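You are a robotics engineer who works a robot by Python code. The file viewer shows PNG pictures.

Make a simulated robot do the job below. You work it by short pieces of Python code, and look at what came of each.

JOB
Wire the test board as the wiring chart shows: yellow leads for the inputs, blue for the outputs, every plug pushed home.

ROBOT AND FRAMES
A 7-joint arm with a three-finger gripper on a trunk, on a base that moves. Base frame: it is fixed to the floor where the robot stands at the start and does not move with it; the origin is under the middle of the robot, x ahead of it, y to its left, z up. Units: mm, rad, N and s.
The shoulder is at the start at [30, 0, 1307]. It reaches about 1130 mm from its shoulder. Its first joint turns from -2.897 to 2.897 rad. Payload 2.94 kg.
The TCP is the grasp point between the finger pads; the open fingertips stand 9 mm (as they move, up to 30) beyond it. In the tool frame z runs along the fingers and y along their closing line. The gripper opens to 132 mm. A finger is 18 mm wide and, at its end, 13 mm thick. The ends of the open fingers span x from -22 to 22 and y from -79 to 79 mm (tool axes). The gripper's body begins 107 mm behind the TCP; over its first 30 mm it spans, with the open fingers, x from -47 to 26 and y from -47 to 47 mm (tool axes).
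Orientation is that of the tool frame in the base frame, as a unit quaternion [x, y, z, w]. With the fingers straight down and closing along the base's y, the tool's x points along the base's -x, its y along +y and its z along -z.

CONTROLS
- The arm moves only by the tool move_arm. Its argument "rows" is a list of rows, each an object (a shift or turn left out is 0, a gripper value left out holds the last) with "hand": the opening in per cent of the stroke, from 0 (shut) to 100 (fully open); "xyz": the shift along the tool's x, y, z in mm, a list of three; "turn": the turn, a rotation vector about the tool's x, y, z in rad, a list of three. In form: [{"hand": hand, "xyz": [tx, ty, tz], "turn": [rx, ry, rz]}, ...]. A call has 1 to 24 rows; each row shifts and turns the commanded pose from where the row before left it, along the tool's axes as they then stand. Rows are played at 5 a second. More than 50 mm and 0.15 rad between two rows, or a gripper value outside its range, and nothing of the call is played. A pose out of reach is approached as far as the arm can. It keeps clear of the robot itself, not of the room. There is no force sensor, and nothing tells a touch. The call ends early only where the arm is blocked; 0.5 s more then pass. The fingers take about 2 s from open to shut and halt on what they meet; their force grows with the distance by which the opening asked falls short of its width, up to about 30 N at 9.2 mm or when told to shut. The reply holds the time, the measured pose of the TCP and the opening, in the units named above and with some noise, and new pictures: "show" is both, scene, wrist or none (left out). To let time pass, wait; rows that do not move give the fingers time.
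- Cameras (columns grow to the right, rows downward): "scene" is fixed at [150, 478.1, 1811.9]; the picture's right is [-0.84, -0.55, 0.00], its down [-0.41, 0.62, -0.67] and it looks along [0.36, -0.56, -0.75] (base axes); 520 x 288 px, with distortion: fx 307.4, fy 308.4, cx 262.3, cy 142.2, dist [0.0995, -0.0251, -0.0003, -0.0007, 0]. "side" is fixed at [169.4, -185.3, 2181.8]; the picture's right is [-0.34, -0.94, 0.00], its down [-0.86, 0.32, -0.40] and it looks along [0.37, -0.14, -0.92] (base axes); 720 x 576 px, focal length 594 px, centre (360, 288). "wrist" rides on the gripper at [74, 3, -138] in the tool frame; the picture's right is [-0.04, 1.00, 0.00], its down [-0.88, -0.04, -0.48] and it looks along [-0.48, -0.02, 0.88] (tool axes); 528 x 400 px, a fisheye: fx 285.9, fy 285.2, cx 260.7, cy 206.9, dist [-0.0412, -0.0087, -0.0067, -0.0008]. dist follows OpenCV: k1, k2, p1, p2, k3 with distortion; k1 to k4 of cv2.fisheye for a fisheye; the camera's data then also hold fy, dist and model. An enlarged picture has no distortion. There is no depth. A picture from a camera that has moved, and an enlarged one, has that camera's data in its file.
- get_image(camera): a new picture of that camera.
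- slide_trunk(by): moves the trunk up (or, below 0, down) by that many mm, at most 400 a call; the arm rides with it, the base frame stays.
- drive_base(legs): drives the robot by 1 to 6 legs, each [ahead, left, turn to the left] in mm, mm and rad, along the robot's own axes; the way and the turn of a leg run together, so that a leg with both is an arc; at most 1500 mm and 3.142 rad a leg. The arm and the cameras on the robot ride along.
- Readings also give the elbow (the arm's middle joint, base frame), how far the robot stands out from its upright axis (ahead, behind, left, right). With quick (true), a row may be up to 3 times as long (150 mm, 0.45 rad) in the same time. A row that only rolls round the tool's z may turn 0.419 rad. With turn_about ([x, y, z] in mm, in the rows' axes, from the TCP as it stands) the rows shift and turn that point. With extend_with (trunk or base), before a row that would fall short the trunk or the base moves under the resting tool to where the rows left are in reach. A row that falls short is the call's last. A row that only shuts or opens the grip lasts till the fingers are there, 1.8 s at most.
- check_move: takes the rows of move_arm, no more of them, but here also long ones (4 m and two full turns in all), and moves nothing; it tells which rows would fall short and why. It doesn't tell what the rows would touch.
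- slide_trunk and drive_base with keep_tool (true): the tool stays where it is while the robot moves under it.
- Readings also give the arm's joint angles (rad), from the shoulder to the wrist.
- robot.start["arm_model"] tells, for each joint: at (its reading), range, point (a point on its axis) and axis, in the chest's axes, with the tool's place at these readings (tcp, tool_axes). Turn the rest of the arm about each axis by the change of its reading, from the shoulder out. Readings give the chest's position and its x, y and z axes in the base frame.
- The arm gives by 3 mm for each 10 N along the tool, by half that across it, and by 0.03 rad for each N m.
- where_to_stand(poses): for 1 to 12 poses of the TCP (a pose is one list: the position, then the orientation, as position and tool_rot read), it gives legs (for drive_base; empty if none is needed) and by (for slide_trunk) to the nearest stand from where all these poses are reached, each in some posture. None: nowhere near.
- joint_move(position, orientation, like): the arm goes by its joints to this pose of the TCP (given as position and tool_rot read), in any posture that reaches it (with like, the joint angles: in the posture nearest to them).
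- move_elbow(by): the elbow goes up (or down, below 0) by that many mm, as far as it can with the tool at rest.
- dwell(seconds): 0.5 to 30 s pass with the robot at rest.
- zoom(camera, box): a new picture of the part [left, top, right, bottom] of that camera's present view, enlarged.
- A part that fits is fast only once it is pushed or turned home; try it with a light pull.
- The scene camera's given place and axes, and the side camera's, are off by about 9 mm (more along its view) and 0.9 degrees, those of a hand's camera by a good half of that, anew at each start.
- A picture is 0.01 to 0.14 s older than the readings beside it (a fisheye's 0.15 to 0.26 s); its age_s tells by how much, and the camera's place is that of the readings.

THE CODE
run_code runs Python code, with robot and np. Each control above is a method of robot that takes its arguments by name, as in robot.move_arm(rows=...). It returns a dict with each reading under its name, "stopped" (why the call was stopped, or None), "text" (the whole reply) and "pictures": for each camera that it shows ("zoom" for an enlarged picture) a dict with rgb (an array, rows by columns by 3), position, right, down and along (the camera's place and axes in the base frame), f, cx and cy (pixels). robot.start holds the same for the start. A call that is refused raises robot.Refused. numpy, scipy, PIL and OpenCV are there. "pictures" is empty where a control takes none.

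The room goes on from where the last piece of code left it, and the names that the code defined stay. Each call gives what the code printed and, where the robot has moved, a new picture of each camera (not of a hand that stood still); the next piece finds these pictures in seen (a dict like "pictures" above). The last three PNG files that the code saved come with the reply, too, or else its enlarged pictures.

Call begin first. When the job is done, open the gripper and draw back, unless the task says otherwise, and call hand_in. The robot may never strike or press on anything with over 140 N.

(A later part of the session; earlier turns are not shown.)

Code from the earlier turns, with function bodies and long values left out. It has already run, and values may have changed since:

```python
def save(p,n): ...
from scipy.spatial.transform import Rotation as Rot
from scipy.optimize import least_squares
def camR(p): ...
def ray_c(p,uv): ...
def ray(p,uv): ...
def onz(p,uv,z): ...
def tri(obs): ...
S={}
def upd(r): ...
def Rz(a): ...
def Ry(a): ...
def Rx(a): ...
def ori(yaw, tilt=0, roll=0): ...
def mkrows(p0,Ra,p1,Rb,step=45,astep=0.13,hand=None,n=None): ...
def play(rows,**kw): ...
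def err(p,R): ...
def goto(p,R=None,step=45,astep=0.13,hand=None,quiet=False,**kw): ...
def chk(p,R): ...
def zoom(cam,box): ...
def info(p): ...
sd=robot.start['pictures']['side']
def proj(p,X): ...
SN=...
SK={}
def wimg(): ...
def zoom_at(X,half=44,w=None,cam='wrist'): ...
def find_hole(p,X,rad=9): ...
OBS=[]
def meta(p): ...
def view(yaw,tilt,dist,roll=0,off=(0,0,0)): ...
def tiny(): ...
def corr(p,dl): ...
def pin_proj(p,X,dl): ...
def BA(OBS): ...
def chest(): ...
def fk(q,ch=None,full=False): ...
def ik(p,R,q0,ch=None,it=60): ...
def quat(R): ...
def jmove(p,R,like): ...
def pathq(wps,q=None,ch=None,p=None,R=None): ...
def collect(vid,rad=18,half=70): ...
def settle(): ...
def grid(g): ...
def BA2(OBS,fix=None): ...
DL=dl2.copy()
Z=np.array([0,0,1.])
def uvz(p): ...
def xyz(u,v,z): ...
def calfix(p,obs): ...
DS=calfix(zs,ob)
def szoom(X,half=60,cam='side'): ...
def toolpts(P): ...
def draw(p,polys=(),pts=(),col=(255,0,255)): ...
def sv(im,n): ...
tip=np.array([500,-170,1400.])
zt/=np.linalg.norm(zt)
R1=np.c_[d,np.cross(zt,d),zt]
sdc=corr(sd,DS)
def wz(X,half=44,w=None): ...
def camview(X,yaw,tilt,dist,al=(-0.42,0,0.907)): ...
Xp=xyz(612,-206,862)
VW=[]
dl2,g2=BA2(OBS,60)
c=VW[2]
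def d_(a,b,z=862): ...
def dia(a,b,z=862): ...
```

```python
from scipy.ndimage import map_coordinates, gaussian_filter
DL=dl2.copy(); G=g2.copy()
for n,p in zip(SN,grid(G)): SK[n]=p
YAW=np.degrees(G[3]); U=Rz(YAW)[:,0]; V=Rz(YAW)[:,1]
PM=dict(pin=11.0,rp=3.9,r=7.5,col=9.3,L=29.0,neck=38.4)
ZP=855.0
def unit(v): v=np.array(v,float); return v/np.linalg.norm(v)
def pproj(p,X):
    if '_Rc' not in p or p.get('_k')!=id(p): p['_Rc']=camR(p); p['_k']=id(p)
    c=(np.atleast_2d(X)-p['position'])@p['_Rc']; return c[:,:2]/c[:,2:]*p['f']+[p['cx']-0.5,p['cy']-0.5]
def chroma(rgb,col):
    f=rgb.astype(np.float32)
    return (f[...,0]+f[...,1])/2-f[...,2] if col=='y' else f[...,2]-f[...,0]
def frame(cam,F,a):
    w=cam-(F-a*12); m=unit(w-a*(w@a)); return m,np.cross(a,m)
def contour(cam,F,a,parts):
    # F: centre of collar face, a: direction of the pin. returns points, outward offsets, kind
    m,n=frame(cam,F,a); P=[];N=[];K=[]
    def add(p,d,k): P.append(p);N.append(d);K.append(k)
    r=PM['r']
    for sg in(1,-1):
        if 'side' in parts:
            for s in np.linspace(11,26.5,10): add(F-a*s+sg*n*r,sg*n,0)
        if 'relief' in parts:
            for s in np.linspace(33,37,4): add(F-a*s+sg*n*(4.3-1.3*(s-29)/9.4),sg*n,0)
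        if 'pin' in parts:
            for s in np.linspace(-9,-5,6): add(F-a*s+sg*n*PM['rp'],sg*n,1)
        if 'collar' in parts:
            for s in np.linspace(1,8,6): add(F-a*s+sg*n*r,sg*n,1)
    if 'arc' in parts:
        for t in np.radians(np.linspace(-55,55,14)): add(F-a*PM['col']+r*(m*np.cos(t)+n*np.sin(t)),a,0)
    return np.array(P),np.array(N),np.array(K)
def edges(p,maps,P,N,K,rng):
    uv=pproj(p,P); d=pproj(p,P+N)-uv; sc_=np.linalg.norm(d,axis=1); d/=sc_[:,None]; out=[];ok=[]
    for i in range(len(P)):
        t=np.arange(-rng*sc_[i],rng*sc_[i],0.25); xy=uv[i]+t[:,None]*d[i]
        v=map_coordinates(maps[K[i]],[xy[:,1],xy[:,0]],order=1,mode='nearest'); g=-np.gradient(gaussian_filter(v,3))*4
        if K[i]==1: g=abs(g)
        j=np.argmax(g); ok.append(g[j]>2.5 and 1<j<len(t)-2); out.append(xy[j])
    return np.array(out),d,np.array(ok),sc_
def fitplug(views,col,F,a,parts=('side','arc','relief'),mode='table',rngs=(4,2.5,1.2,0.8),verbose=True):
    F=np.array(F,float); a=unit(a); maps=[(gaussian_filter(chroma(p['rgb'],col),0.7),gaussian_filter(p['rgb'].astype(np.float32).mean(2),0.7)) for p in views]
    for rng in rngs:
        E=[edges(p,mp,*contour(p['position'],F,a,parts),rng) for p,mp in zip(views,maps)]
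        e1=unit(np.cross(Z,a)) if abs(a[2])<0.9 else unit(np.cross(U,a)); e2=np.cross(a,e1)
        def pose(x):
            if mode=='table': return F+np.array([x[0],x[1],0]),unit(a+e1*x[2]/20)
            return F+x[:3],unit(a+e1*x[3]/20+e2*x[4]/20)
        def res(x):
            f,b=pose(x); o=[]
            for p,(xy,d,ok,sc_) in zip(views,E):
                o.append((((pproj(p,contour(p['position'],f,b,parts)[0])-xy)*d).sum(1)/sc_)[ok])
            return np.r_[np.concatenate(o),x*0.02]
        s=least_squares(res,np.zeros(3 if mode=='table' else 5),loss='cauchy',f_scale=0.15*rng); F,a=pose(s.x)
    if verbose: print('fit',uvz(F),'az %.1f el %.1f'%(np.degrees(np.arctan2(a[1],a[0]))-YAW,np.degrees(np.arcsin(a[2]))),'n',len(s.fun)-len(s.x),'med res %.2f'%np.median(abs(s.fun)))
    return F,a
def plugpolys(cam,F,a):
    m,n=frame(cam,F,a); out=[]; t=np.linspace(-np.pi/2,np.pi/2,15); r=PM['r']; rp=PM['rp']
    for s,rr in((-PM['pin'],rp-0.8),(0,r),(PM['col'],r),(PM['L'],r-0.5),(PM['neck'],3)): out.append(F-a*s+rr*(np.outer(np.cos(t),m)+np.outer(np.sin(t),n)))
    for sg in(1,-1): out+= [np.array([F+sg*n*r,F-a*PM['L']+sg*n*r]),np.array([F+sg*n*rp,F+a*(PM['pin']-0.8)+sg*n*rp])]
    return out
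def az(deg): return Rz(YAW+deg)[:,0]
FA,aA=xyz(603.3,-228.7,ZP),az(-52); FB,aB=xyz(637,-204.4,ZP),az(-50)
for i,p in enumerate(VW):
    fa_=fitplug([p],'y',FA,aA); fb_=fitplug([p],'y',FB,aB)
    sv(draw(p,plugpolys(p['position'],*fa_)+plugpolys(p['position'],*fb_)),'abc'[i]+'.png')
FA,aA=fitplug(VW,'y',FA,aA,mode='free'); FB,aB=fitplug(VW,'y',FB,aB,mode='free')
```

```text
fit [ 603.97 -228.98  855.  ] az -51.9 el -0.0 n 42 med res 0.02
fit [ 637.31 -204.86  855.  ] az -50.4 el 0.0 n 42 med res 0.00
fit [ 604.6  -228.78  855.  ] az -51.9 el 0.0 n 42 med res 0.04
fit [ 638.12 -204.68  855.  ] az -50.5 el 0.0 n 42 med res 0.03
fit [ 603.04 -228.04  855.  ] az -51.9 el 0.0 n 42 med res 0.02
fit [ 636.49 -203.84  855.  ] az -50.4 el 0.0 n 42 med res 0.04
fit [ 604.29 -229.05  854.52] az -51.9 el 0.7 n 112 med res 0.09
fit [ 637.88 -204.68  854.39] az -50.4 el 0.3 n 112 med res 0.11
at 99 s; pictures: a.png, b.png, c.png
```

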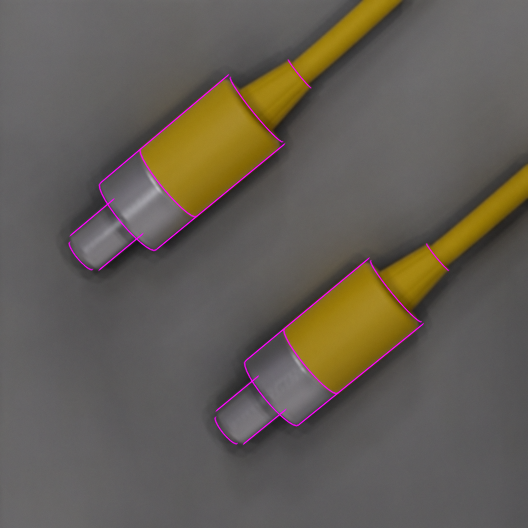

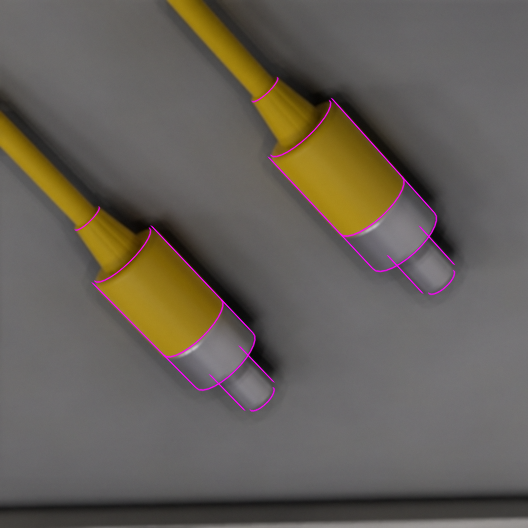

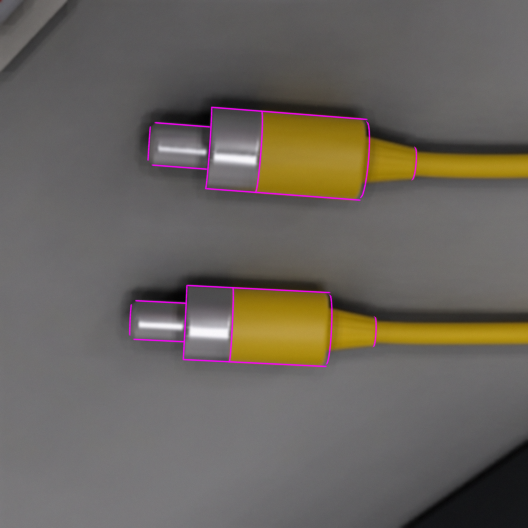

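```python
ZP=854.6; ZT=847.1
def bo(yaw,tilt=0,roll=0): return ori(YAW+yaw,tilt,roll)
for uv in [(660,540),(622,440),(690,575),(680,545)]: print('floor',uvz(onz(sdc,uv,0)))
TH=15.; S0=22.
def inhand(th=TH,s0=S0):
    t=np.radians(th); at=np.array([-np.cos(t),0,np.sin(t)]); zc=28.8-(7.5-22*np.sin(t))/np.cos(t)
    return np.array([0,0,zc])+at*s0,at
def grasp_pose(F,a,th=TH,s0=S0):
    R=ori(np.degrees(np.arctan2(a[1],a[0])),th); Ft,at=inhand(th,s0); return F-R@Ft,R
def ins_pose(sock,b,h=0,Ft=None,at=None):
    # b: azimuth (board frame) in which the fingers point; h: collar face above socket top
    if Ft is None: Ft,at=inhand()
    R=bo(b+180,-(90-TH)); w=np.cross(R@at,-Z); R=Rot.from_rotvec(w/max(np.linalg.norm(w),1e-9)*np.arcsin(min(1,np.linalg.norm(w)))).as_matrix()@R
    return SK[sock]+Z*h-R@Ft,R
def chest_at(u,v,z=1305.):
    return xyz(u,v,z)+[6,0,0],np.eye(3)
def seedq(p,R,ch,q5=0,q6=0.7,q7=0):
    w=p-R[:,2]*268-ch[0]-[28,0,0]; return ik(p,R,[-np.arctan2(w[1],w[0]),0.5,0.3,1.7,q5,q6,q7],ch)
for bu,bv,bz in [(30,-130,1305),(30,-130,1150),(30,-250,1150),(30,-365,1150)]:
    ch=chest_at(bu,bv,bz); print('base',bu,bv,bz)
    print('  grasp',*seedq(*grasp_pose(FA,aA),ch))
    for s,b,q5 in [('in1',0,2),('in3',0,2),('in5',0,2),('start',-90,-1.5),('air',-90,-1.5),('light',-80,-1.5)]:
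        print('  ',s,*seedq(*ins_pose(s,b),ch,q5,1))
```

```text
floor [  119.1  -1150.05     0.  ]
floor [  454.94 -1111.92     0.  ]
floor [    5.51 -1217.32     0.  ]
floor [   97.35 -1212.52     0.  ]
base 30 -130 1305
  grasp [ 0.31  0.38  1.    1.44 -0.91  0.25  1.72] 2.0961540162183355e-07
   in1 [0.93 1.01 0.49 1.51 2.43 1.21 0.09] 1.9780733453747875e-06
   in3 [ 1.11  0.93  0.59  1.68  2.29  1.34 -0.04] 1.3720149437820114e-06
   in5 [ 1.37  0.9   0.66  1.79  2.06  1.4  -0.18] 1.4242391745344497e-05
   start [ 0.16  1.23  0.3   1.24 -1.39  1.36 -0.38] 4.4811801203935874e-05
   air [ 0.12  1.01  0.54  1.63 -1.45  1.3   0.03] 8.515748805095998e-07
   light [ 0.16  1.25  0.3   1.21 -1.55  1.29 -0.41] 5.973451049302445e-05
base 30 -130 1150
  grasp [ 0.31  0.3   0.51  1.86 -0.59  0.35  1.39] 3.504093512120547e-05
   in1 [0.93 0.69 0.44 1.75 2.39 1.11 0.19] 2.7024931622302222e-08
   in3 [1.11 0.58 0.53 1.94 2.26 1.24 0.08] 2.6128084378553662e-05
   in5 [ 1.37  0.52  0.58  2.07  2.03  1.32 -0.03] 5.708905844087596e-06
   start [ 0.16  0.92  0.29  1.47 -1.37  1.38 -0.47] 3.5495757322213074e-08
   air [ 0.12  0.66  0.48  1.89 -1.41  1.32 -0.11] 2.5874677440442873e-08
   light [ 0.16  0.94  0.28  1.44 -1.53  1.3  -0.5 ] 1.2711315537889443e-08
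base 30 -250 1150
  grasp [ 0.07  0.32  0.5   1.84 -0.59  0.42  1.62] 9.114953510123092e-06
   in1 [0.72 0.59 0.52 1.88 2.65 1.18 0.07] 7.069800824507882e-06
   in3 [ 0.88  0.49  0.63  2.08  2.52  1.36 -0.03] 8.462288913450917e-06
   in5 [ 1.16  0.43  0.73  2.23  2.26  1.46 -0.2 ] 9.848818218621363e-05
   start [-0.03  0.97  0.25  1.42 -1.2   1.47 -0.49] 2.0663832608260182e-07
   air [-0.14  0.71  0.44  1.83 -1.15  1.37 -0.16] 2.694422178048854e-07
   light [-0.02  0.98  0.25  1.38 -1.36  1.39 -0.54] 7.567239784006557e-08
base 30 -365 1150
  grasp [-0.15  0.39  0.45  1.77 -0.53  0.52  1.77] 7.811263460563847e-08
   in1 [ 0.47 -0.17  1.66  1.2   2.86  0.87  0.13] 0.0024482807686626975
   in3 [ 0.55  0.44  0.71  2.16  2.85  1.46 -0.05] 8.422981868630578e-07
   in5 [ 0.76  0.38  0.87  2.31  2.65  1.68 -0.2 ] 1.1369998866341159e-05
   start [-0.19  1.05  0.2   1.3  -1.06  1.59 -0.54] 1.6044192291539843e-05
   air [-0.34  0.78  0.37  1.72 -0.94  1.46 -0.23] 1.0746707909060442e-05
   light [-0.18  1.06  0.19  1.27 -1.21  1.5  -0.6 ] 3.4430825343215516e-06
at 99 s; pictures: none, as the robot has not moved
```

```python
def base_uv(): return uvz(np.r_[S['r']['robot x, y, heading'][:2],0])[:2]
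def drive_to(u,v,keep=True):
    x,y,h=S['r']['robot x, y, heading']; d=Rz(-np.degrees(h))@(xyz(u,v,0)-[x,y,0])
    r=upd(robot.drive_base(legs=[[float(d[0]),float(d[1]),0]],keep_tool=keep)); print('base',base_uv(),'tool',uvz(S['p']),S['q'])
goto(xyz(600,-220,1080),bo(-20,0))
drive_to(30,-170)
def hand(mm): return float(np.clip(mm/132*100,0,100))
def fine(p,R,tol=0.4,n=3,step=10):
    for i in range(n):
        e,ea=err(p,R)
        if np.linalg.norm(e)<tol and np.linalg.norm(ea)<0.4: break
        goto(p,R,step=step,quiet=True)
    print('fine',uvz(S['p']),'err',uvz(err(p,R)[0]),err(p,R)[1],'open',S['o'],'q',S['q'])
p,R=grasp_pose(FA,aA); print(pathq([(p+Z*35,R)])[-1])
goto(p+Z*35,R,hand=hand(27)); fine(p+Z*35,R); settle()
a=wz(FA-aA*12,50); F1,a1=fitplug([a],'y',FA,aA); sv(draw(a,plugpolys(a['position'],F1,a1)),'a.png')
```

```text
at [ 528.5 -360.1 1079. ] err [-0.68 -0.19  1.  ] [-0.22  0.07  0.37] open 79.6 q [0.01 0.39 0.36 1.74 0.01 0.64 0.59]
base [  30.14 -170.31] tool [ 601.39 -220.28 1080.1 ] [0.37 0.36 0.38 1.76 0.01 0.63 0.23]
[ 0.23  0.36  0.9   1.54 -0.87  0.27  1.76  0.  ]
at [ 517.3 -342.8  916.1] err [ 0.73 -0.82 -0.57] [ 0.2  -0.03  0.19] open 26.7 q [ 0.23  0.33  0.94  1.52 -0.86  0.28  1.75]
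fine [ 585.98 -206.23  916.2 ] err [ 0.45 -0.01 -0.67] [0.42 0.12 0.34] open 26.7 q [ 0.23  0.33  0.95  1.52 -0.87  0.28  1.76]
fit [ 605.31 -230.19  854.52] az -52.1 el 0.7 n 42 med res 0.04
at 111 s; pictures: scene, wrist, side, a.png
```

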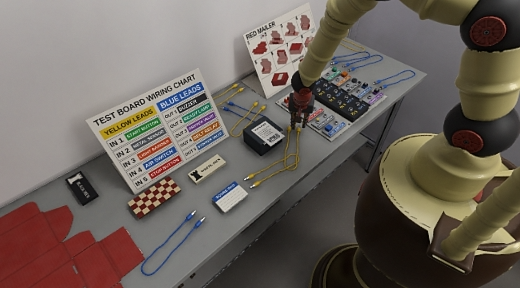

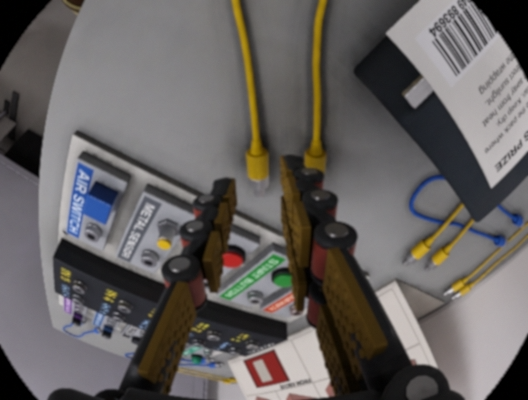

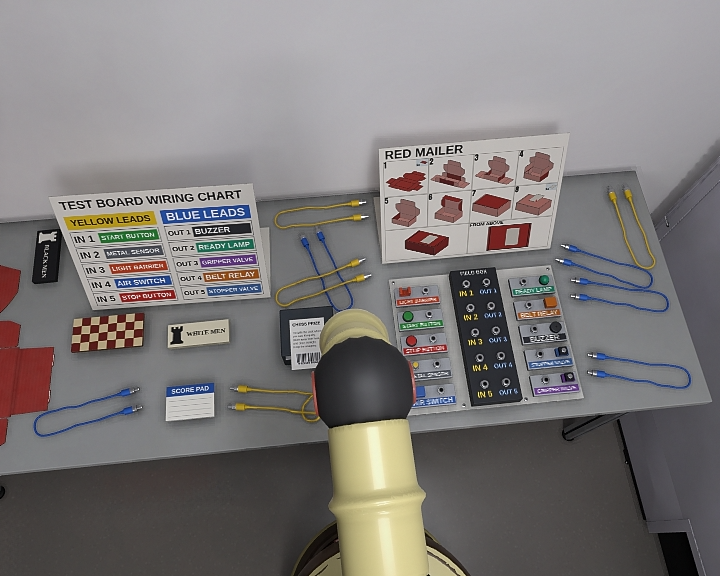

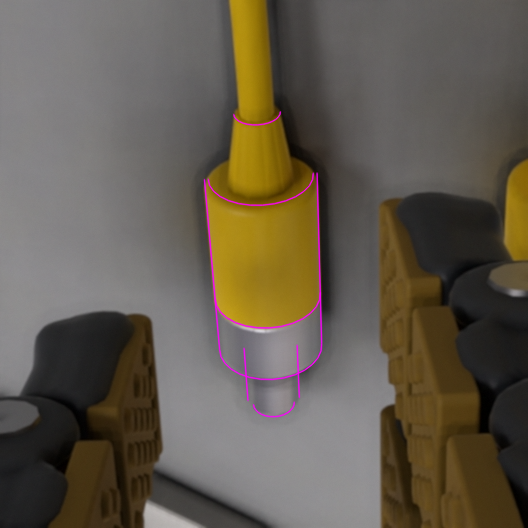

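```python
def fitplug(views,col,F,a,parts=('side','arc','relief'),mode='table',rngs=(4,2.5,1.2,0.8),verbose=True):
    F=np.array(F,float); a=unit(a); maps=[(gaussian_filter(chroma(p['rgb'],col),0.7),gaussian_filter(p['rgb'].astype(np.float32).mean(2),0.7)) for p in views]
    if mode in('table','flat'): a=unit(a*[1,1,0])
    if mode=='table': F[2]=ZP
    for rng in rngs:
        E=[edges(p,mp,*contour(p['position'],F,a,parts),rng) for p,mp in zip(views,maps)]
        e1=unit(np.cross(Z,a)) if abs(a[2])<0.9 else unit(np.cross(U,a)); e2=np.cross(a,e1)
        def pose(x):
            if mode=='table': return F+np.array([x[0],x[1],0]),unit(a+e1*x[2]/20)
            if mode=='flat': return F+x[:3],unit(a+e1*x[3]/20)
            return F+x[:3],unit(a+e1*x[3]/20+e2*x[4]/20)
        def res(x):
            f,b=pose(x); o=[]
            for p,(xy,d,ok,sc_) in zip(views,E):
                o.append((((pproj(p,contour(p['position'],f,b,parts)[0])-xy)*d).sum(1)/sc_)[ok])
            return np.r_[np.concatenate(o),x*(0.02 if rng>2 else 0.003)]
        s=least_squares(res,np.zeros({'table':3,'flat':4,'free':5}[mode]),loss='cauchy',f_scale=0.15*rng); F,a=pose(s.x)
    if verbose: print('fit',uvz(F),'az %.1f el %.1f'%(np.degrees(np.arctan2(a[1],a[0]))-YAW,np.degrees(np.arcsin(a[2]))),'n',len(s.fun)-len(s.x),'med res %.2f'%np.median(abs(s.fun)))
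    return F,a
for p in VW+[a]:
    fitplug([p],'y',FA,aA,mode='flat',parts=('side','arc')); 
for p in VW: fitplug([p],'y',FB,aB,mode='flat',parts=('side','arc'))
def tipz(o): return 30-62+np.sqrt(62**2-((o-39)/2)**2)
def fingerpolys(o=None):
    o=S['o'] if o is None else o; tz=tipz(o); out=[]
    for x0,x1,y in((-9,9,-o/2),(3.5,22,o/2),(-22,-3.5,o/2)):
        out.append(toolpts([[x0,y,tz],[x1,y,tz],[x1,y,tz-27],[x0,y,tz-27],[x0,y,tz]]))
    return out
b=wz(toolpts([0,0,20])[0],50); sv(draw(b,fingerpolys()),'a.png')
```

```text
fit [ 604.05 -229.01  854.68] az -51.9 el 0.0 n 34 med res 0.01
fit [ 604.69 -227.6   857.21] az -52.1 el 0.0 n 34 med res 0.02
fit [ 603.41 -227.69  854.15] az -51.9 el 0.0 n 34 med res 0.01
fit [ 604.76 -229.33  855.57] az -52.0 el 0.0 n 34 med res 0.01
fit [ 637.53 -204.84  854.37] az -50.4 el 0.0 n 34 med res 0.01
fit [ 638.03 -204.22  856.05] az -50.6 el 0.0 n 34 med res 0.01
fit [ 637.69 -202.73  852.91] az -50.4 el 0.0 n 34 med res 0.01
at 111 s; pictures: a.png
```

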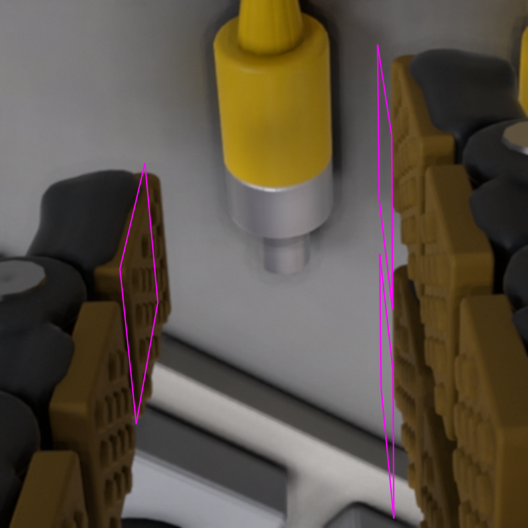

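```python
YO=1.7
def inhand(th=TH,s0=S0):
    t=np.radians(th); at=np.array([-np.cos(t),0,np.sin(t)]); zc=28.8-(7.5-22*np.sin(t))/np.cos(t)
    return np.array([0,YO,zc])+at*s0,at
def rel(d,n=1,hand=None,**kw):
    rows=mkrows(S['p'],S['R'],S['p']+np.array(d,float),S['R'],hand=hand,n=n); return play(rows,**kw)
F1,a1=fitplug([a],'y',FA,aA); F1[2]=ZP
p,R=grasp_pose(F1,a1); print('target',uvz(p))
goto(p+Z*6,R,step=10); fine(p+Z*6,R)
a=wz(F1-a1*12,50); F2,a2=fitplug([a],'y',F1,a1); fitplug([a],'y',F1,a1,mode='flat',parts=('side','arc'))
sv(draw(a,plugpolys(a['position'],F2,a2)+fingerpolys()),'a.png')
for i in range(7):
    rel(-Z*1.0); print(i,uvz(S['p']-p),err(p,R)[1])
a=wz(F1-a1*12,50); F2,a2=fitplug([a],'y',F1,a1); fitplug([a],'y',F1,a1,mode='flat',parts=('side','arc'))
sv(draw(a,plugpolys(a['position'],F2,a2)+fingerpolys()),'b.png')
```

```text
fit [ 605.16 -230.02  854.6 ] az -52.2 el 0.0 n 42 med res 0.04
target [ 586.06 -208.17  880.61]
at [ 516.2 -346.9  885.5] err [1.   1.49 1.11] [-0.03  0.27  0.04] open 26.7 q [ 0.24  0.36  1.02  1.44 -0.92  0.26  1.81]
fine [ 585.23 -208.58  887.5 ] err [ 0.82  0.41 -0.89] [-0.2  -0.06 -0.25] open 26.7 q [ 0.24  0.36  1.    1.45 -0.91  0.26  1.79]
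fit [ 605.75 -232.36  854.6 ] az -50.9 el 0.0 n 42 med res 0.08
fit [ 603.74 -229.84  857.94] az -50.9 el 0.0 n 34 med res 0.04
0 [-0.43  0.1   5.29] [-0.2  -0.06 -0.25]
1 [-0.56  1.    4.09] [-0.3   0.   -0.26]
2 [-0.87  1.03  3.99] [-0.29 -0.02 -0.42]
3 [-0.8   1.15  3.89] [-0.29 -0.02 -0.42]
4 [-0.44  1.34  3.79] [-0.27  0.26 -0.29]
5 [-0.27  1.49  3.59] [-0.42  0.2  -0.45]
6 [1.11 2.15 3.09] [-0.61  0.33 -0.47]
fit [ 604.92 -228.93  854.6 ] az -52.3 el 0.0 n 42 med res 0.05
fit [ 603.83 -228.    856.  ] az -53.2 el 0.0 n 34 med res 0.07
at 116 s; pictures: scene, wrist, side, a.png, b.png
```

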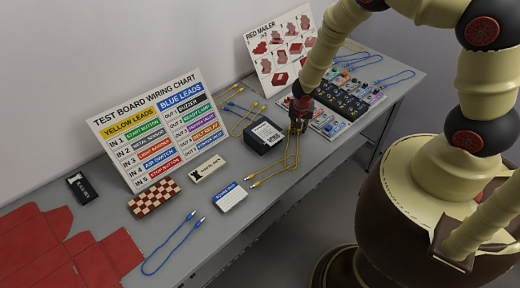

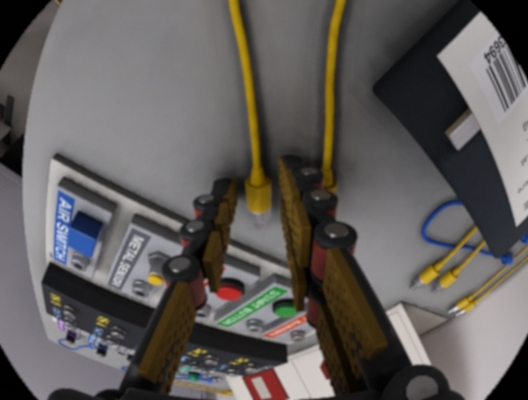

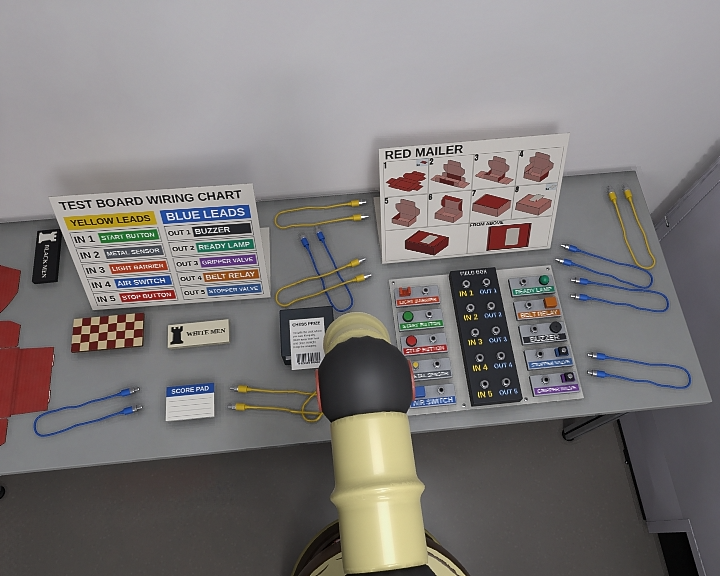

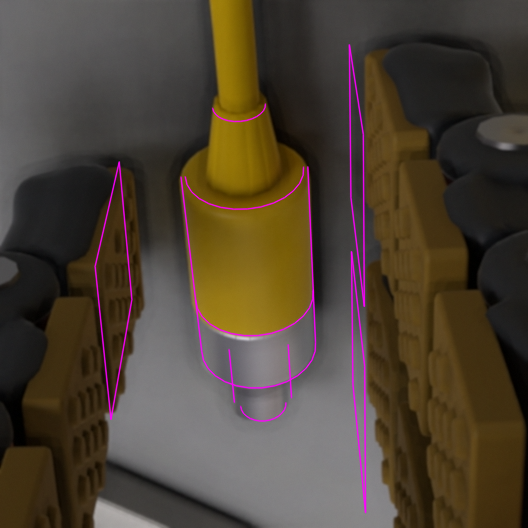

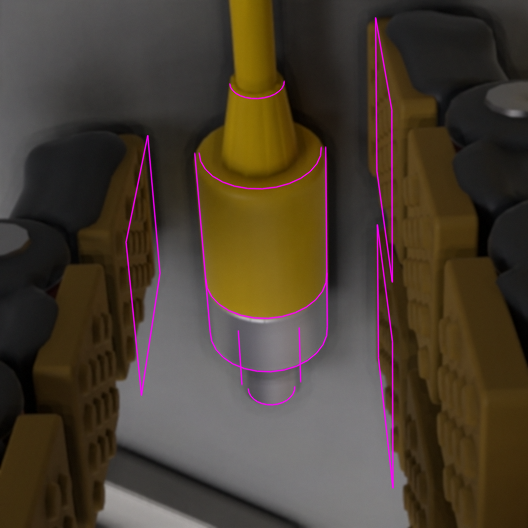

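```python
goto(S['p']+Z*90,S['R']); upd(robot.move_arm(rows=[{'hand':100}])); settle()
w=corr(wimg(),DL); print(S['o'])
fl=wz(toolpts([0,-66,-5])[0],45,w); fr=wz(toolpts([0,66,-5])[0],55,w); FP=(S['p'].copy(),S['R'].copy())
sv(draw(fl,fingerpolys()),'a.png'); sv(draw(fr,fingerpolys()),'b.png')
```

```text
at [ 515.  -344.9  969. ] err [3.8 1.3 4.7] [ 0.41 -0.4   0.07] open 26.8 q [ 0.24  0.27  0.82  1.65 -0.71  0.31  1.59]
132.1
at 121 s; pictures: scene, wrist, side, a.png, b.png
```

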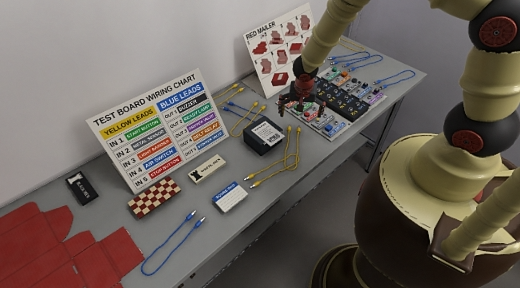

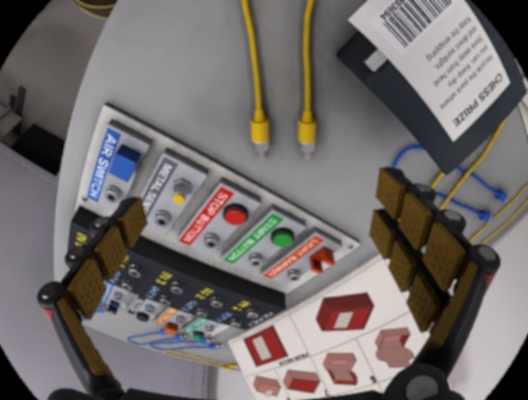

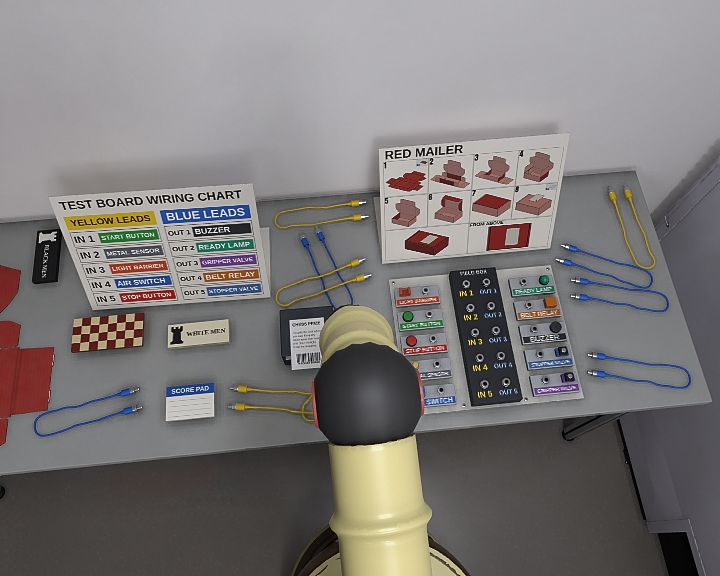

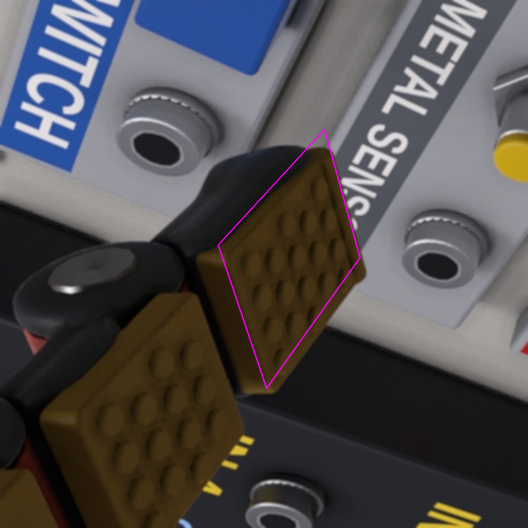

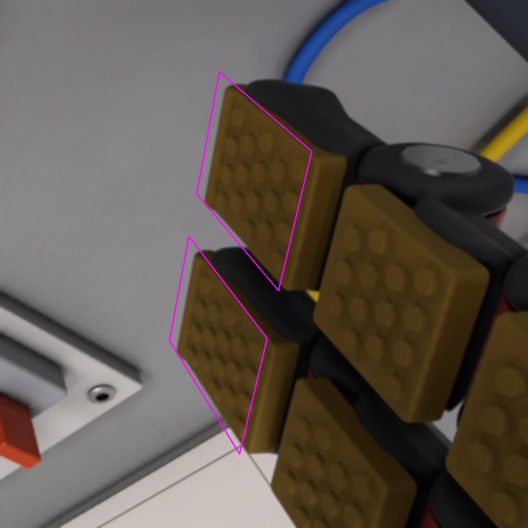

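```python
def chroma(rgb,col):
    f=rgb.astype(np.float32); c=(f[...,0]+f[...,1])/2-f[...,2] if col=='y' else f[...,2]-f[...,0]
    return c/(f.max(2)+25)*130
def shift(p,d): q=dict(p); q['position']=np.array(p['position'])+d; return q
USED=set()
def locate(names=None,half=80,maxz=3,w=None,rad=5):
    w=w or corr(wimg(),DL); todo=[n for n in (names or SN) if n not in USED and 25<proj(w,SK[n])[0]<503 and 15<proj(w,SK[n])[1]<375 and (SK[n]-w['position'])@w['along']>50]
    todo.sort(key=lambda n:np.linalg.norm(SK[n]-w['position'])); ob=[]; k=0
    while todo and k<maxz:
        n=todo[0]; p=wz(SK[n],half,w); H,W=p['rgb'].shape[:2]; k+=1
        for m in list(todo):
            u,v=proj(p,SK[m])
            if m==n or (25<u<W-25 and 25<v<H-25):
                todo.remove(m); b=find_hole(p,SK[m],rad)
                if b: ob.append((m,p,b[1]+0.5))
    if len(ob)<2: print('locate: too few',len(ob)); return None
    A=np.zeros((3,3));b=np.zeros(3);L=[]
    for m,p,uv in ob:
        o,d=ray(p,uv); M=np.eye(3)-np.outer(d[0],d[0]); A+=M; b+=M@(SK[m]-o); L.append((M,SK[m]-o))
    d=np.linalg.solve(A+np.eye(3)*0.003,b)
    print('locate',[o[0] for o in ob],'true-reading',uvz(d),'res',np.round([np.linalg.norm(M@(e-d)) for M,e in L],2)); return d
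d=locate()
a=wz(F1-a1*12,44); F2,a2=fitplug([shift(a,d)],'y',F1,a1,mode='flat',parts=('side','arc')); F2,a2=fitplug([shift(a,d)],'y',F1,a1)
p,R=grasp_pose(F2,a2)
goto(p+Z*30,R,hand=hand(25)); goto(p+Z*8,R,step=10); settle(); print(uvz(S['p']-p))
d=locate()
a=wz(F1-a1*12,44); fitplug([shift(a,d)],'y',F1,a1,mode='flat',parts=('side','arc')); F3,a3=fitplug([shift(a,d)],'y',F1,a1)
sv(draw(shift(a,d),plugpolys(a['position'],F3,a3)),'a.png')
```

```text
locate ['air', 'metal', 'in4', 'in3', 'stop', 'start', 'in2', 'out3', 'belt', 'light'] true-reading [-1.01  0.09  0.17] res [0.35 0.23 0.2  0.04 0.23 0.18 0.13 0.18 0.49 0.32]
fit [ 601.59 -226.13  861.38] az -51.6 el 0.0 n 34 med res 0.03
fit [ 604.28 -229.16  854.6 ] az -51.0 el 0.0 n 42 med res 0.10
at [ 515.5 -346.   910.5] err [0.51 1.36 0.11] [-0.31  0.19 -0.17] open 40.6 q [ 0.24  0.32  0.97  1.5  -0.86  0.26  1.72]
at [ 518.2 -345.2  888.8] err [-2.19  0.56 -0.19] [ 0.07  0.35 -0.17] open 24.9 q [ 0.24  0.33  1.04  1.43 -0.91  0.26  1.78]
[ 2.16 -0.03  8.39]
locate ['air', 'metal'] true-reading [-1.03  0.19  0.71] res [0.05 0.05]
fit [ 602.09 -225.98  859.26] az -51.0 el 0.0 n 34 med res 0.05
fit [ 604.99 -229.36  854.6 ] az -50.8 el 0.0 n 42 med res 0.12
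at 124 s; pictures: scene, wrist, side, a.png
```

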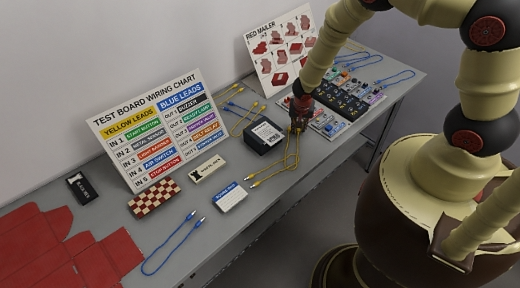

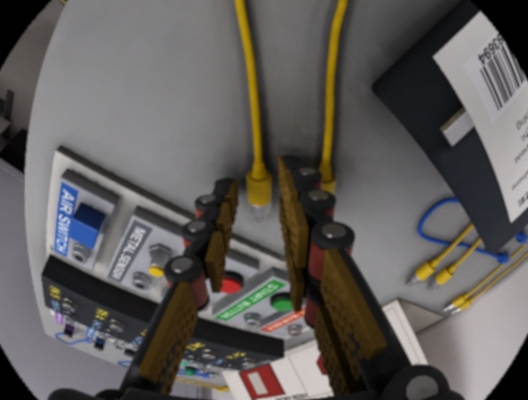

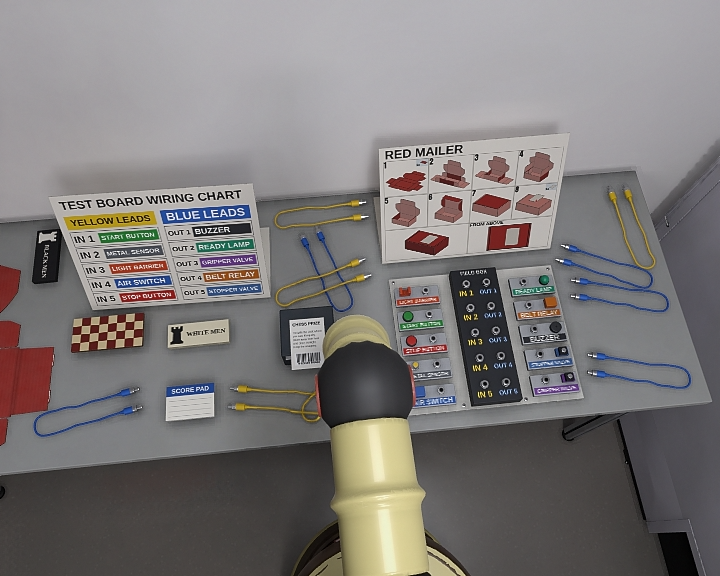

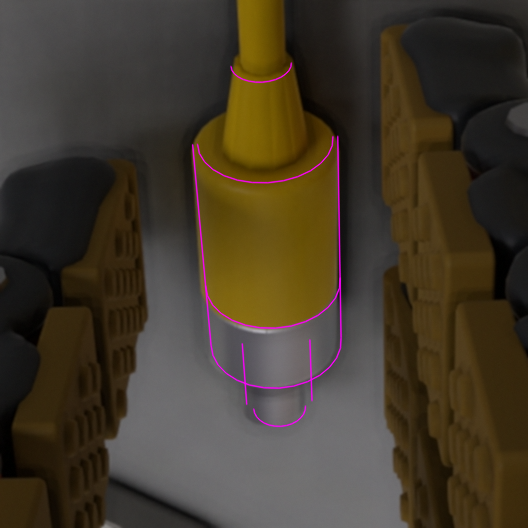

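```python
def touch(step=0.7,n=16,lag=1.6):
    z0=S['p'][2]; zs_=[]
    for i in range(n):
        rel(-Z*step); zs_.append(S['p'][2])
        if i>=3 and zs_[-4]-zs_[-1]<3*step-lag: break
    print('touch',np.round(zs_,1)); return zs_[-1]
goto(S['p']+Z*50,S['R'])
for th in (0,15):
    R=bo(-51,th); tp=xyz(490,-212,0); low=22*np.sin(np.radians(th))+tipz(25)*np.cos(np.radians(th))
    p=tp-R[:,2]*29*[1,1,0]+Z*(ZT+low)
    goto(p+Z*40,R); goto(p+Z*7,R,step=10); zc=touch(); print(th,'lowest corner at',zc-low)
    if th==15: save(wz(toolpts([0,0,20])[0],50),'a.png'); locate()
    rel(Z*40,2)
```

```text
at [ 516.2 -343.4  941. ] err [ 1.9 -1.8 -2. ] [0. 0. 0.] open 24.9 q [ 0.24  0.29  0.94  1.54 -0.83  0.28  1.7 ]
at [ 425.4 -325.4  915.7] err [-2.27 -0.18  1.  ] [ 0.    0.   -0.25] open 24.9 q [0.37 0.51 0.6  1.88 0.   0.15 0.77]
at [ 422.1 -327.4  883.4] err [1.03 1.82 0.3 ] [-0.09 -0.35  0.48] open 24.9 q [ 0.38  0.55  0.63  1.84 -0.    0.12  0.78]
touch [882.  882.6 881.7 879.5 880.2 880.2 880.1]
0 lowest corner at 850.4964286749542
at [ 418.7 -320.4  921.3] err [1.28 1.63 0.09] [0.54 0.07 0.04] open 24.9 q [ 0.23 -0.06  1.29  1.6  -0.98  0.26  1.86]
at [ 420.8 -317.4  888.6] err [-0.82 -1.37 -0.21] [-0.44  0.   -0.07] open 24.9 q [ 0.23 -0.03  1.38  1.5  -1.01  0.23  1.9 ]
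touch [888.2 888.  885.5 884.4 884.5 884.1 884. ]
15 lowest corner at 849.7111269144923
locate: too few 0
at 138 s; pictures: scene, wrist, side, a.png
```

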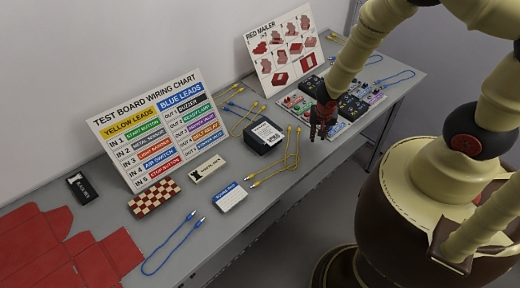

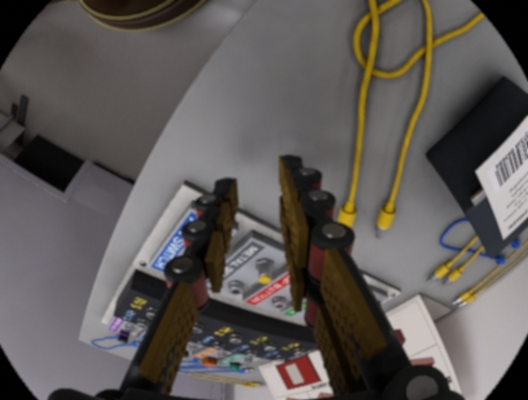

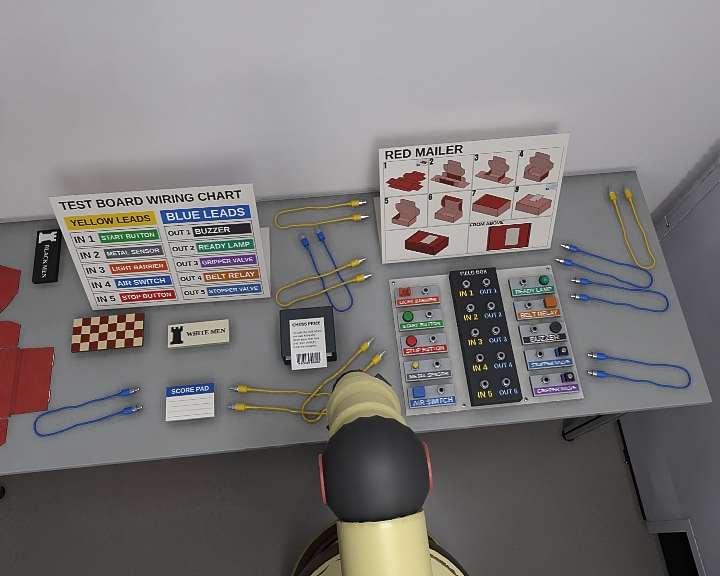

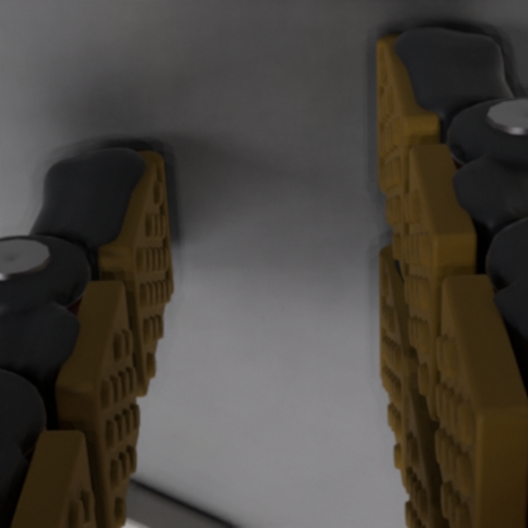

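```python
FO=np.array([-2,1.5,3.4])
def chroma(rgb,col):
    f=rgb.astype(np.float32); return (f[...,0]+f[...,1])/2-f[...,2] if col=='y' else f[...,2]-f[...,0]
def inhand(th=TH,s0=S0):
    t=np.radians(th); at=np.array([-np.cos(t),0,np.sin(t)]); zc=28.8-(7.5-22*np.sin(t))/np.cos(t)
    return FO+np.array([0,0,zc])+at*s0,at
def fingerpolys(o=None):
    o=S['o'] if o is None else o; tz=tipz(o); out=[]
    for x0,x1,y in((-9,9,-o/2),(3.5,22,o/2),(-22,-3.5,o/2)):
        out.append(toolpts(FO+np.array([[x0,y,tz],[x1,y,tz],[x1,y,tz-27],[x0,y,tz-27],[x0,y,tz]])))
    return out
def totool(F,a): return S['R'].T@(F-S['p']),S['R'].T@a
def fromtool(Ft,at): return S['R']@Ft+S['p'],S['R']@at
def s0of(Ft,at): # place of the fingers' middle along the plug, depth of the axis behind the tips, lateral offset
    q=Ft-FO; s=q[0]/at[0]; c=q-at*s; return np.array([s,28.8-c[2],c[1]])
p,R=grasp_pose(F3,a3)
goto(p+Z*40,R); goto(p+Z*7,R,step=10); settle()
a=wz(F3-a3*12,44); F2,a2=fitplug([a],'y',F3,a3)
p,R=grasp_pose(F2,a2); print(uvz(p))
goto(p+Z*2,R,step=3); goto(p-Z*0.3,R,step=3); settle()
a=wz(F2-a2*12,44); F2,a2=fitplug([a],'y',F2,a2); print('s0,depth,lat',s0of(*totool(F2,a2))); sv(draw(a,plugpolys(a['position'],F2,a2)+fingerpolys()),'a.png')
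```

```text
at [ 515.2 -341.7  921.7] err [ 0.36 -0.73  1.68] [-0.06 -0.53 -0.13] open 24.9 q [ 0.23  0.25  1.02  1.48 -0.75  0.3   1.62]
at [ 516.2 -342.6  888.2] err [-0.64  0.17  2.18] [0.26 0.23 0.06] open 24.9 q [ 0.23  0.28  1.12  1.38 -0.83  0.28  1.7 ]
fit [ 605.51 -230.23  854.6 ] az -52.0 el 0.0 n 42 med res 0.06
[ 584.75 -206.12  883.38]
at [ 516.9 -343.   886. ] err [-0.47 -0.09 -0.62] [-0.25 -0.28  0.27] open 24.9 q [ 0.24  0.3   1.1   1.38 -0.8   0.29  1.69]
at [ 515.  -342.9  883.8] err [ 1.43 -0.19 -0.72] [ 0.03  0.45 -0.32] open 24.9 q [ 0.24  0.29  1.13  1.37 -0.83  0.27  1.72]
fit [ 605.11 -228.87  854.6 ] az -52.3 el 0.0 n 42 med res 0.04
s0,depth,lat [21.29  1.5   1.75]
at 143 s; pictures: scene, wrist, side, a.png
```

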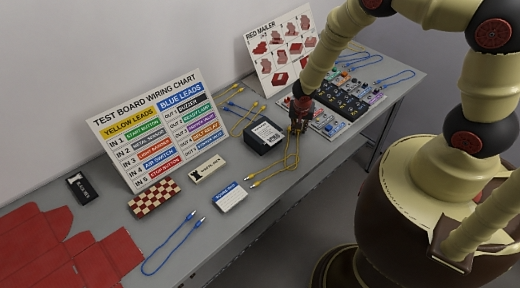

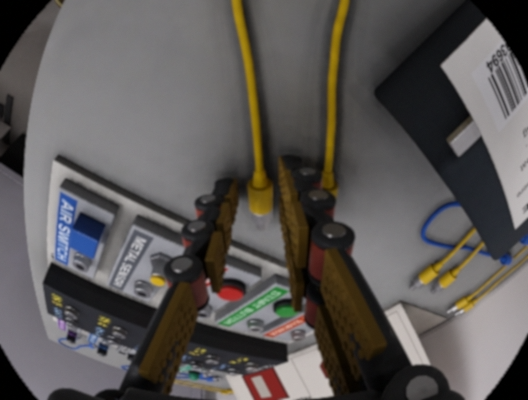

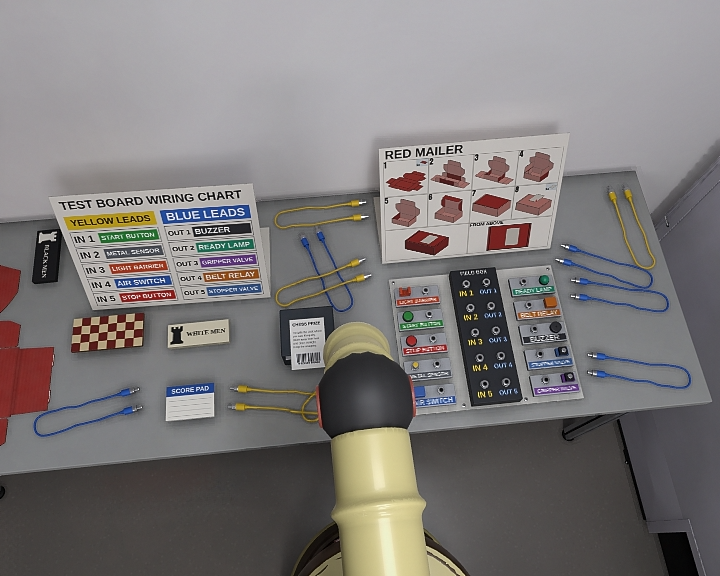

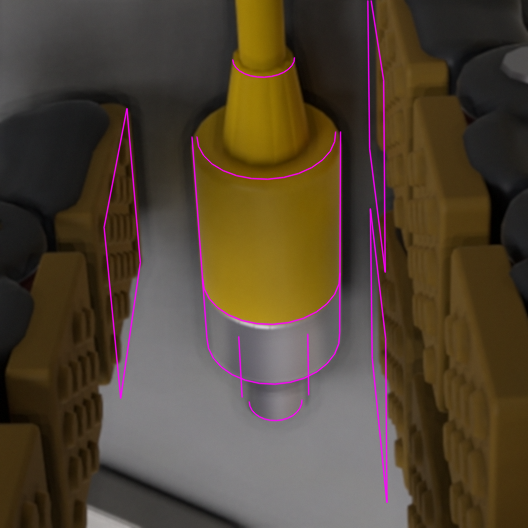

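```python
rel(-Z*0.7); upd(robot.move_arm(rows=[{'hand':0}])); settle(); print(S['o'],uvz(S['p']))
a=wz(F2-a2*12,44); F4,a4=fitplug([a],'y',F2,a2,parts=('arc','relief','pin')); Ft,at=totool(F4,a4); print('s0,depth,lat',s0of(Ft,at),at); sv(draw(a,plugpolys(a['position'],F4,a4)),'a.png')
rel(Z*25,3); settle(); print(S['o'])
F5,a5=fromtool(Ft,at); b=wz(F5-a5*12,44); sv(draw(b,plugpolys(b['position'],F5,a5)),'b.png')
```

```text
14.8 [ 583.41 -206.26  884.3 ]
fit [ 606.87 -228.02  854.6 ] az -46.3 el 0.0 n 24 med res 0.14
s0,depth,lat [21.66  0.89  1.17] [-0.96  0.09  0.26]
14.8
at 146 s; pictures: scene, wrist, side, a.png, b.png
```

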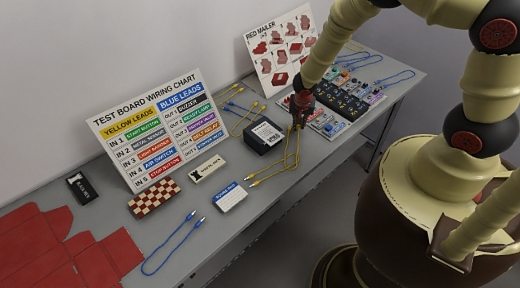

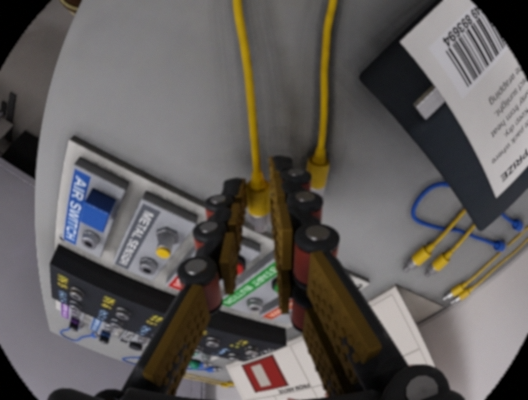

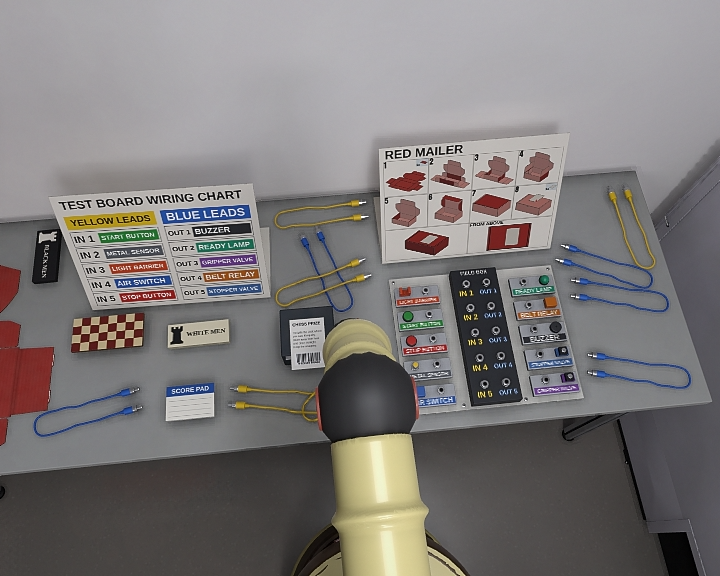

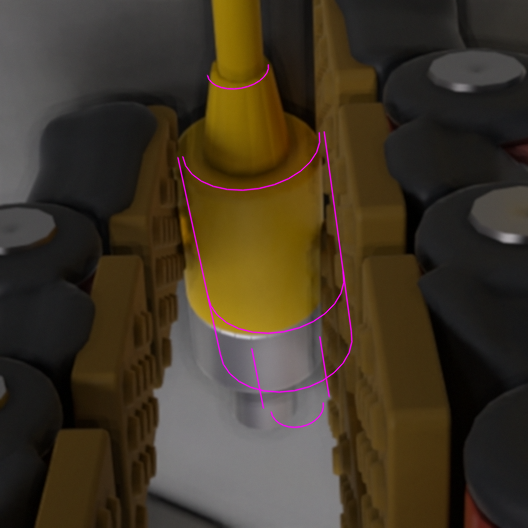

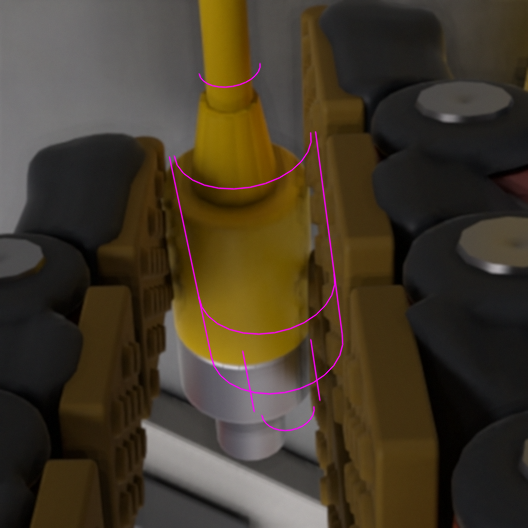

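```python
rel(Z*50,3); settle()
tot=np.zeros(3); log=[]
for d in [(0,0,0),(1,0,0),(1,0,0),(1,0,0),(-1,0,0),(-1,0,0),(0,1,0),(0,1,0),(0,-1,0),(0,0,-1),(0,0,-1),(0,0,1)]:
    if any(d): rel(xyz(*d))
    tot+=d; w=corr(wimg(),DL); e=locate(['air','metal','in5','in4','in3','out4','out5'],half=70,maxz=1,w=w)
    ct=S['R'].T@(w['position']-S['p']); rr=np.degrees(Rot.from_matrix(S['R'].T@camR(w)).as_rotvec())
    log.append(np.r_[tot,uvz(S['p']),uvz(w['position']),uvz(w['position']+e),ct,rr])
log=np.array(log); L=log.copy(); L[:,3:12]-=L[0,3:12]; 
print('cmd | tcp | cam | cam true | cam in tool | rot'); print(L); tiny()
```

```text
locate ['air', 'metal', 'in5', 'in4'] true-reading [-1.32  0.69 -0.26] res [0.16 0.13 0.15 0.14]
locate ['air', 'metal', 'in5', 'in4', 'out5', 'out4'] true-reading [-2.11 -0.21 -0.16] res [0.06 0.03 0.02 0.03 0.04 0.01]
locate ['air', 'metal', 'in5', 'in4', 'out5'] true-reading [-0.75  0.62 -0.54] res [0.02 0.01 0.   0.04 0.05]
locate ['air', 'metal', 'in5', 'in4'] true-reading [-1.05  0.83  0.9 ] res [0.03 0.03 0.03 0.04]
locate ['air', 'metal', 'in5', 'in4', 'out5'] true-reading [-0.04 -1.74  0.98] res [0.03 0.04 0.01 0.04 0.08]
locate ['air', 'metal', 'in5', 'in4', 'out5'] true-reading [ 1.45 -0.05 -0.16] res [0.04 0.03 0.08 0.08 0.05]
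locate ['air', 'metal', 'in5', 'in4', 'out5'] true-reading [-0.36 -1.23 -0.83] res [0.07 0.09 0.03 0.08 0.06]
locate ['air', 'metal', 'in5', 'in4'] true-reading [-0.33 -0.36  0.09] res [0.11 0.03 0.05 0.08]
locate ['air', 'metal', 'in5', 'in4', 'out5'] true-reading [-0.09  0.58 -1.66] res [0.08 0.07 0.06 0.07 0.02]
locate ['air', 'metal', 'in5'] true-reading [-2.64  0.88  1.78] res [0.1  0.05 0.15]
locate ['air', 'metal', 'in5', 'in4', 'out5', 'out4'] true-reading [-0.12 -0.04  0.33] res [0.2  0.18 0.07 0.04 0.13 0.16]
locate ['air', 'metal', 'in5', 'in4'] true-reading [-0.81 -0.15 -1.18] res [0.01 0.01 0.01 0.02]
cmd | tcp | cam | cam true | cam in tool | rot
[[   0.      0.      0.      0.      0.      0.      0.      0.      0.      0.      0.      0.     72.96    5.95 -127.    -21.87  -23.     90.02]
 [   1.      0.      0.      0.95   -1.72   -0.8     1.31    0.53   -0.7     0.52   -0.38   -0.6    74.42    7.63 -127.48  -21.87  -23.07   90.12]
 [   2.      0.      0.      2.11   -1.84   -0.4     1.02   -1.19    0.3     1.59   -1.26    0.03   73.92    5.5  -127.99  -21.82  -23.03   90.18]
 [   3.      0.      0.      3.98   -2.71   -2.      2.34   -1.47   -1.      2.61   -1.34    0.17   74.61    5.43 -128.49  -21.88  -23.01   90.17]
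 [   2.      0.      0.      2.47    0.01   -0.4     1.74    0.85   -1.2     3.02   -1.59    0.04   74.24    5.89 -126.52  -21.82  -23.06   90.19]
 [   1.      0.      0.      0.2    -2.01   -1.     -1.11   -1.34   -0.3     1.65   -2.08   -0.2    74.07    5.35 -128.03  -21.86  -23.16   90.13]
 [   1.      1.      0.      0.88   -1.02   -1.1    -0.29   -0.09   -0.1     0.67   -2.02   -0.67   74.1     5.62 -128.35  -21.84  -23.1    90.1 ]
 [   1.      2.      0.      1.24   -0.41   -2.4    -0.35    0.19   -1.39    0.63   -0.86   -1.04   74.1     5.08 -128.35  -21.92  -23.19   90.15]
 [   1.      1.      0.      0.51   -1.21   -0.7    -0.45   -0.65    0.8     0.77   -0.77   -0.6    73.57    5.55 -128.72  -21.87  -23.14   90.16]
 [   1.      1.     -1.      2.02   -1.86   -2.6     0.99   -0.59   -2.79   -0.33   -0.41   -0.75   74.59    5.93 -127.24  -22.02  -23.03   90.03]
 [   1.      1.     -2.      1.29   -1.84   -4.1    -1.07   -0.28   -2.7     0.13   -1.01   -2.11   75.19    5.08 -129.06  -21.87  -23.04   90.04]
 [   1.      1.     -1.     -0.07   -0.95   -1.8    -0.28   -0.08   -1.2     0.22   -0.93   -2.12   73.58    6.32 -127.79  -21.9   -23.06   90.14]]
at 154 s; pictures: scene, wrist, side, x.png
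```

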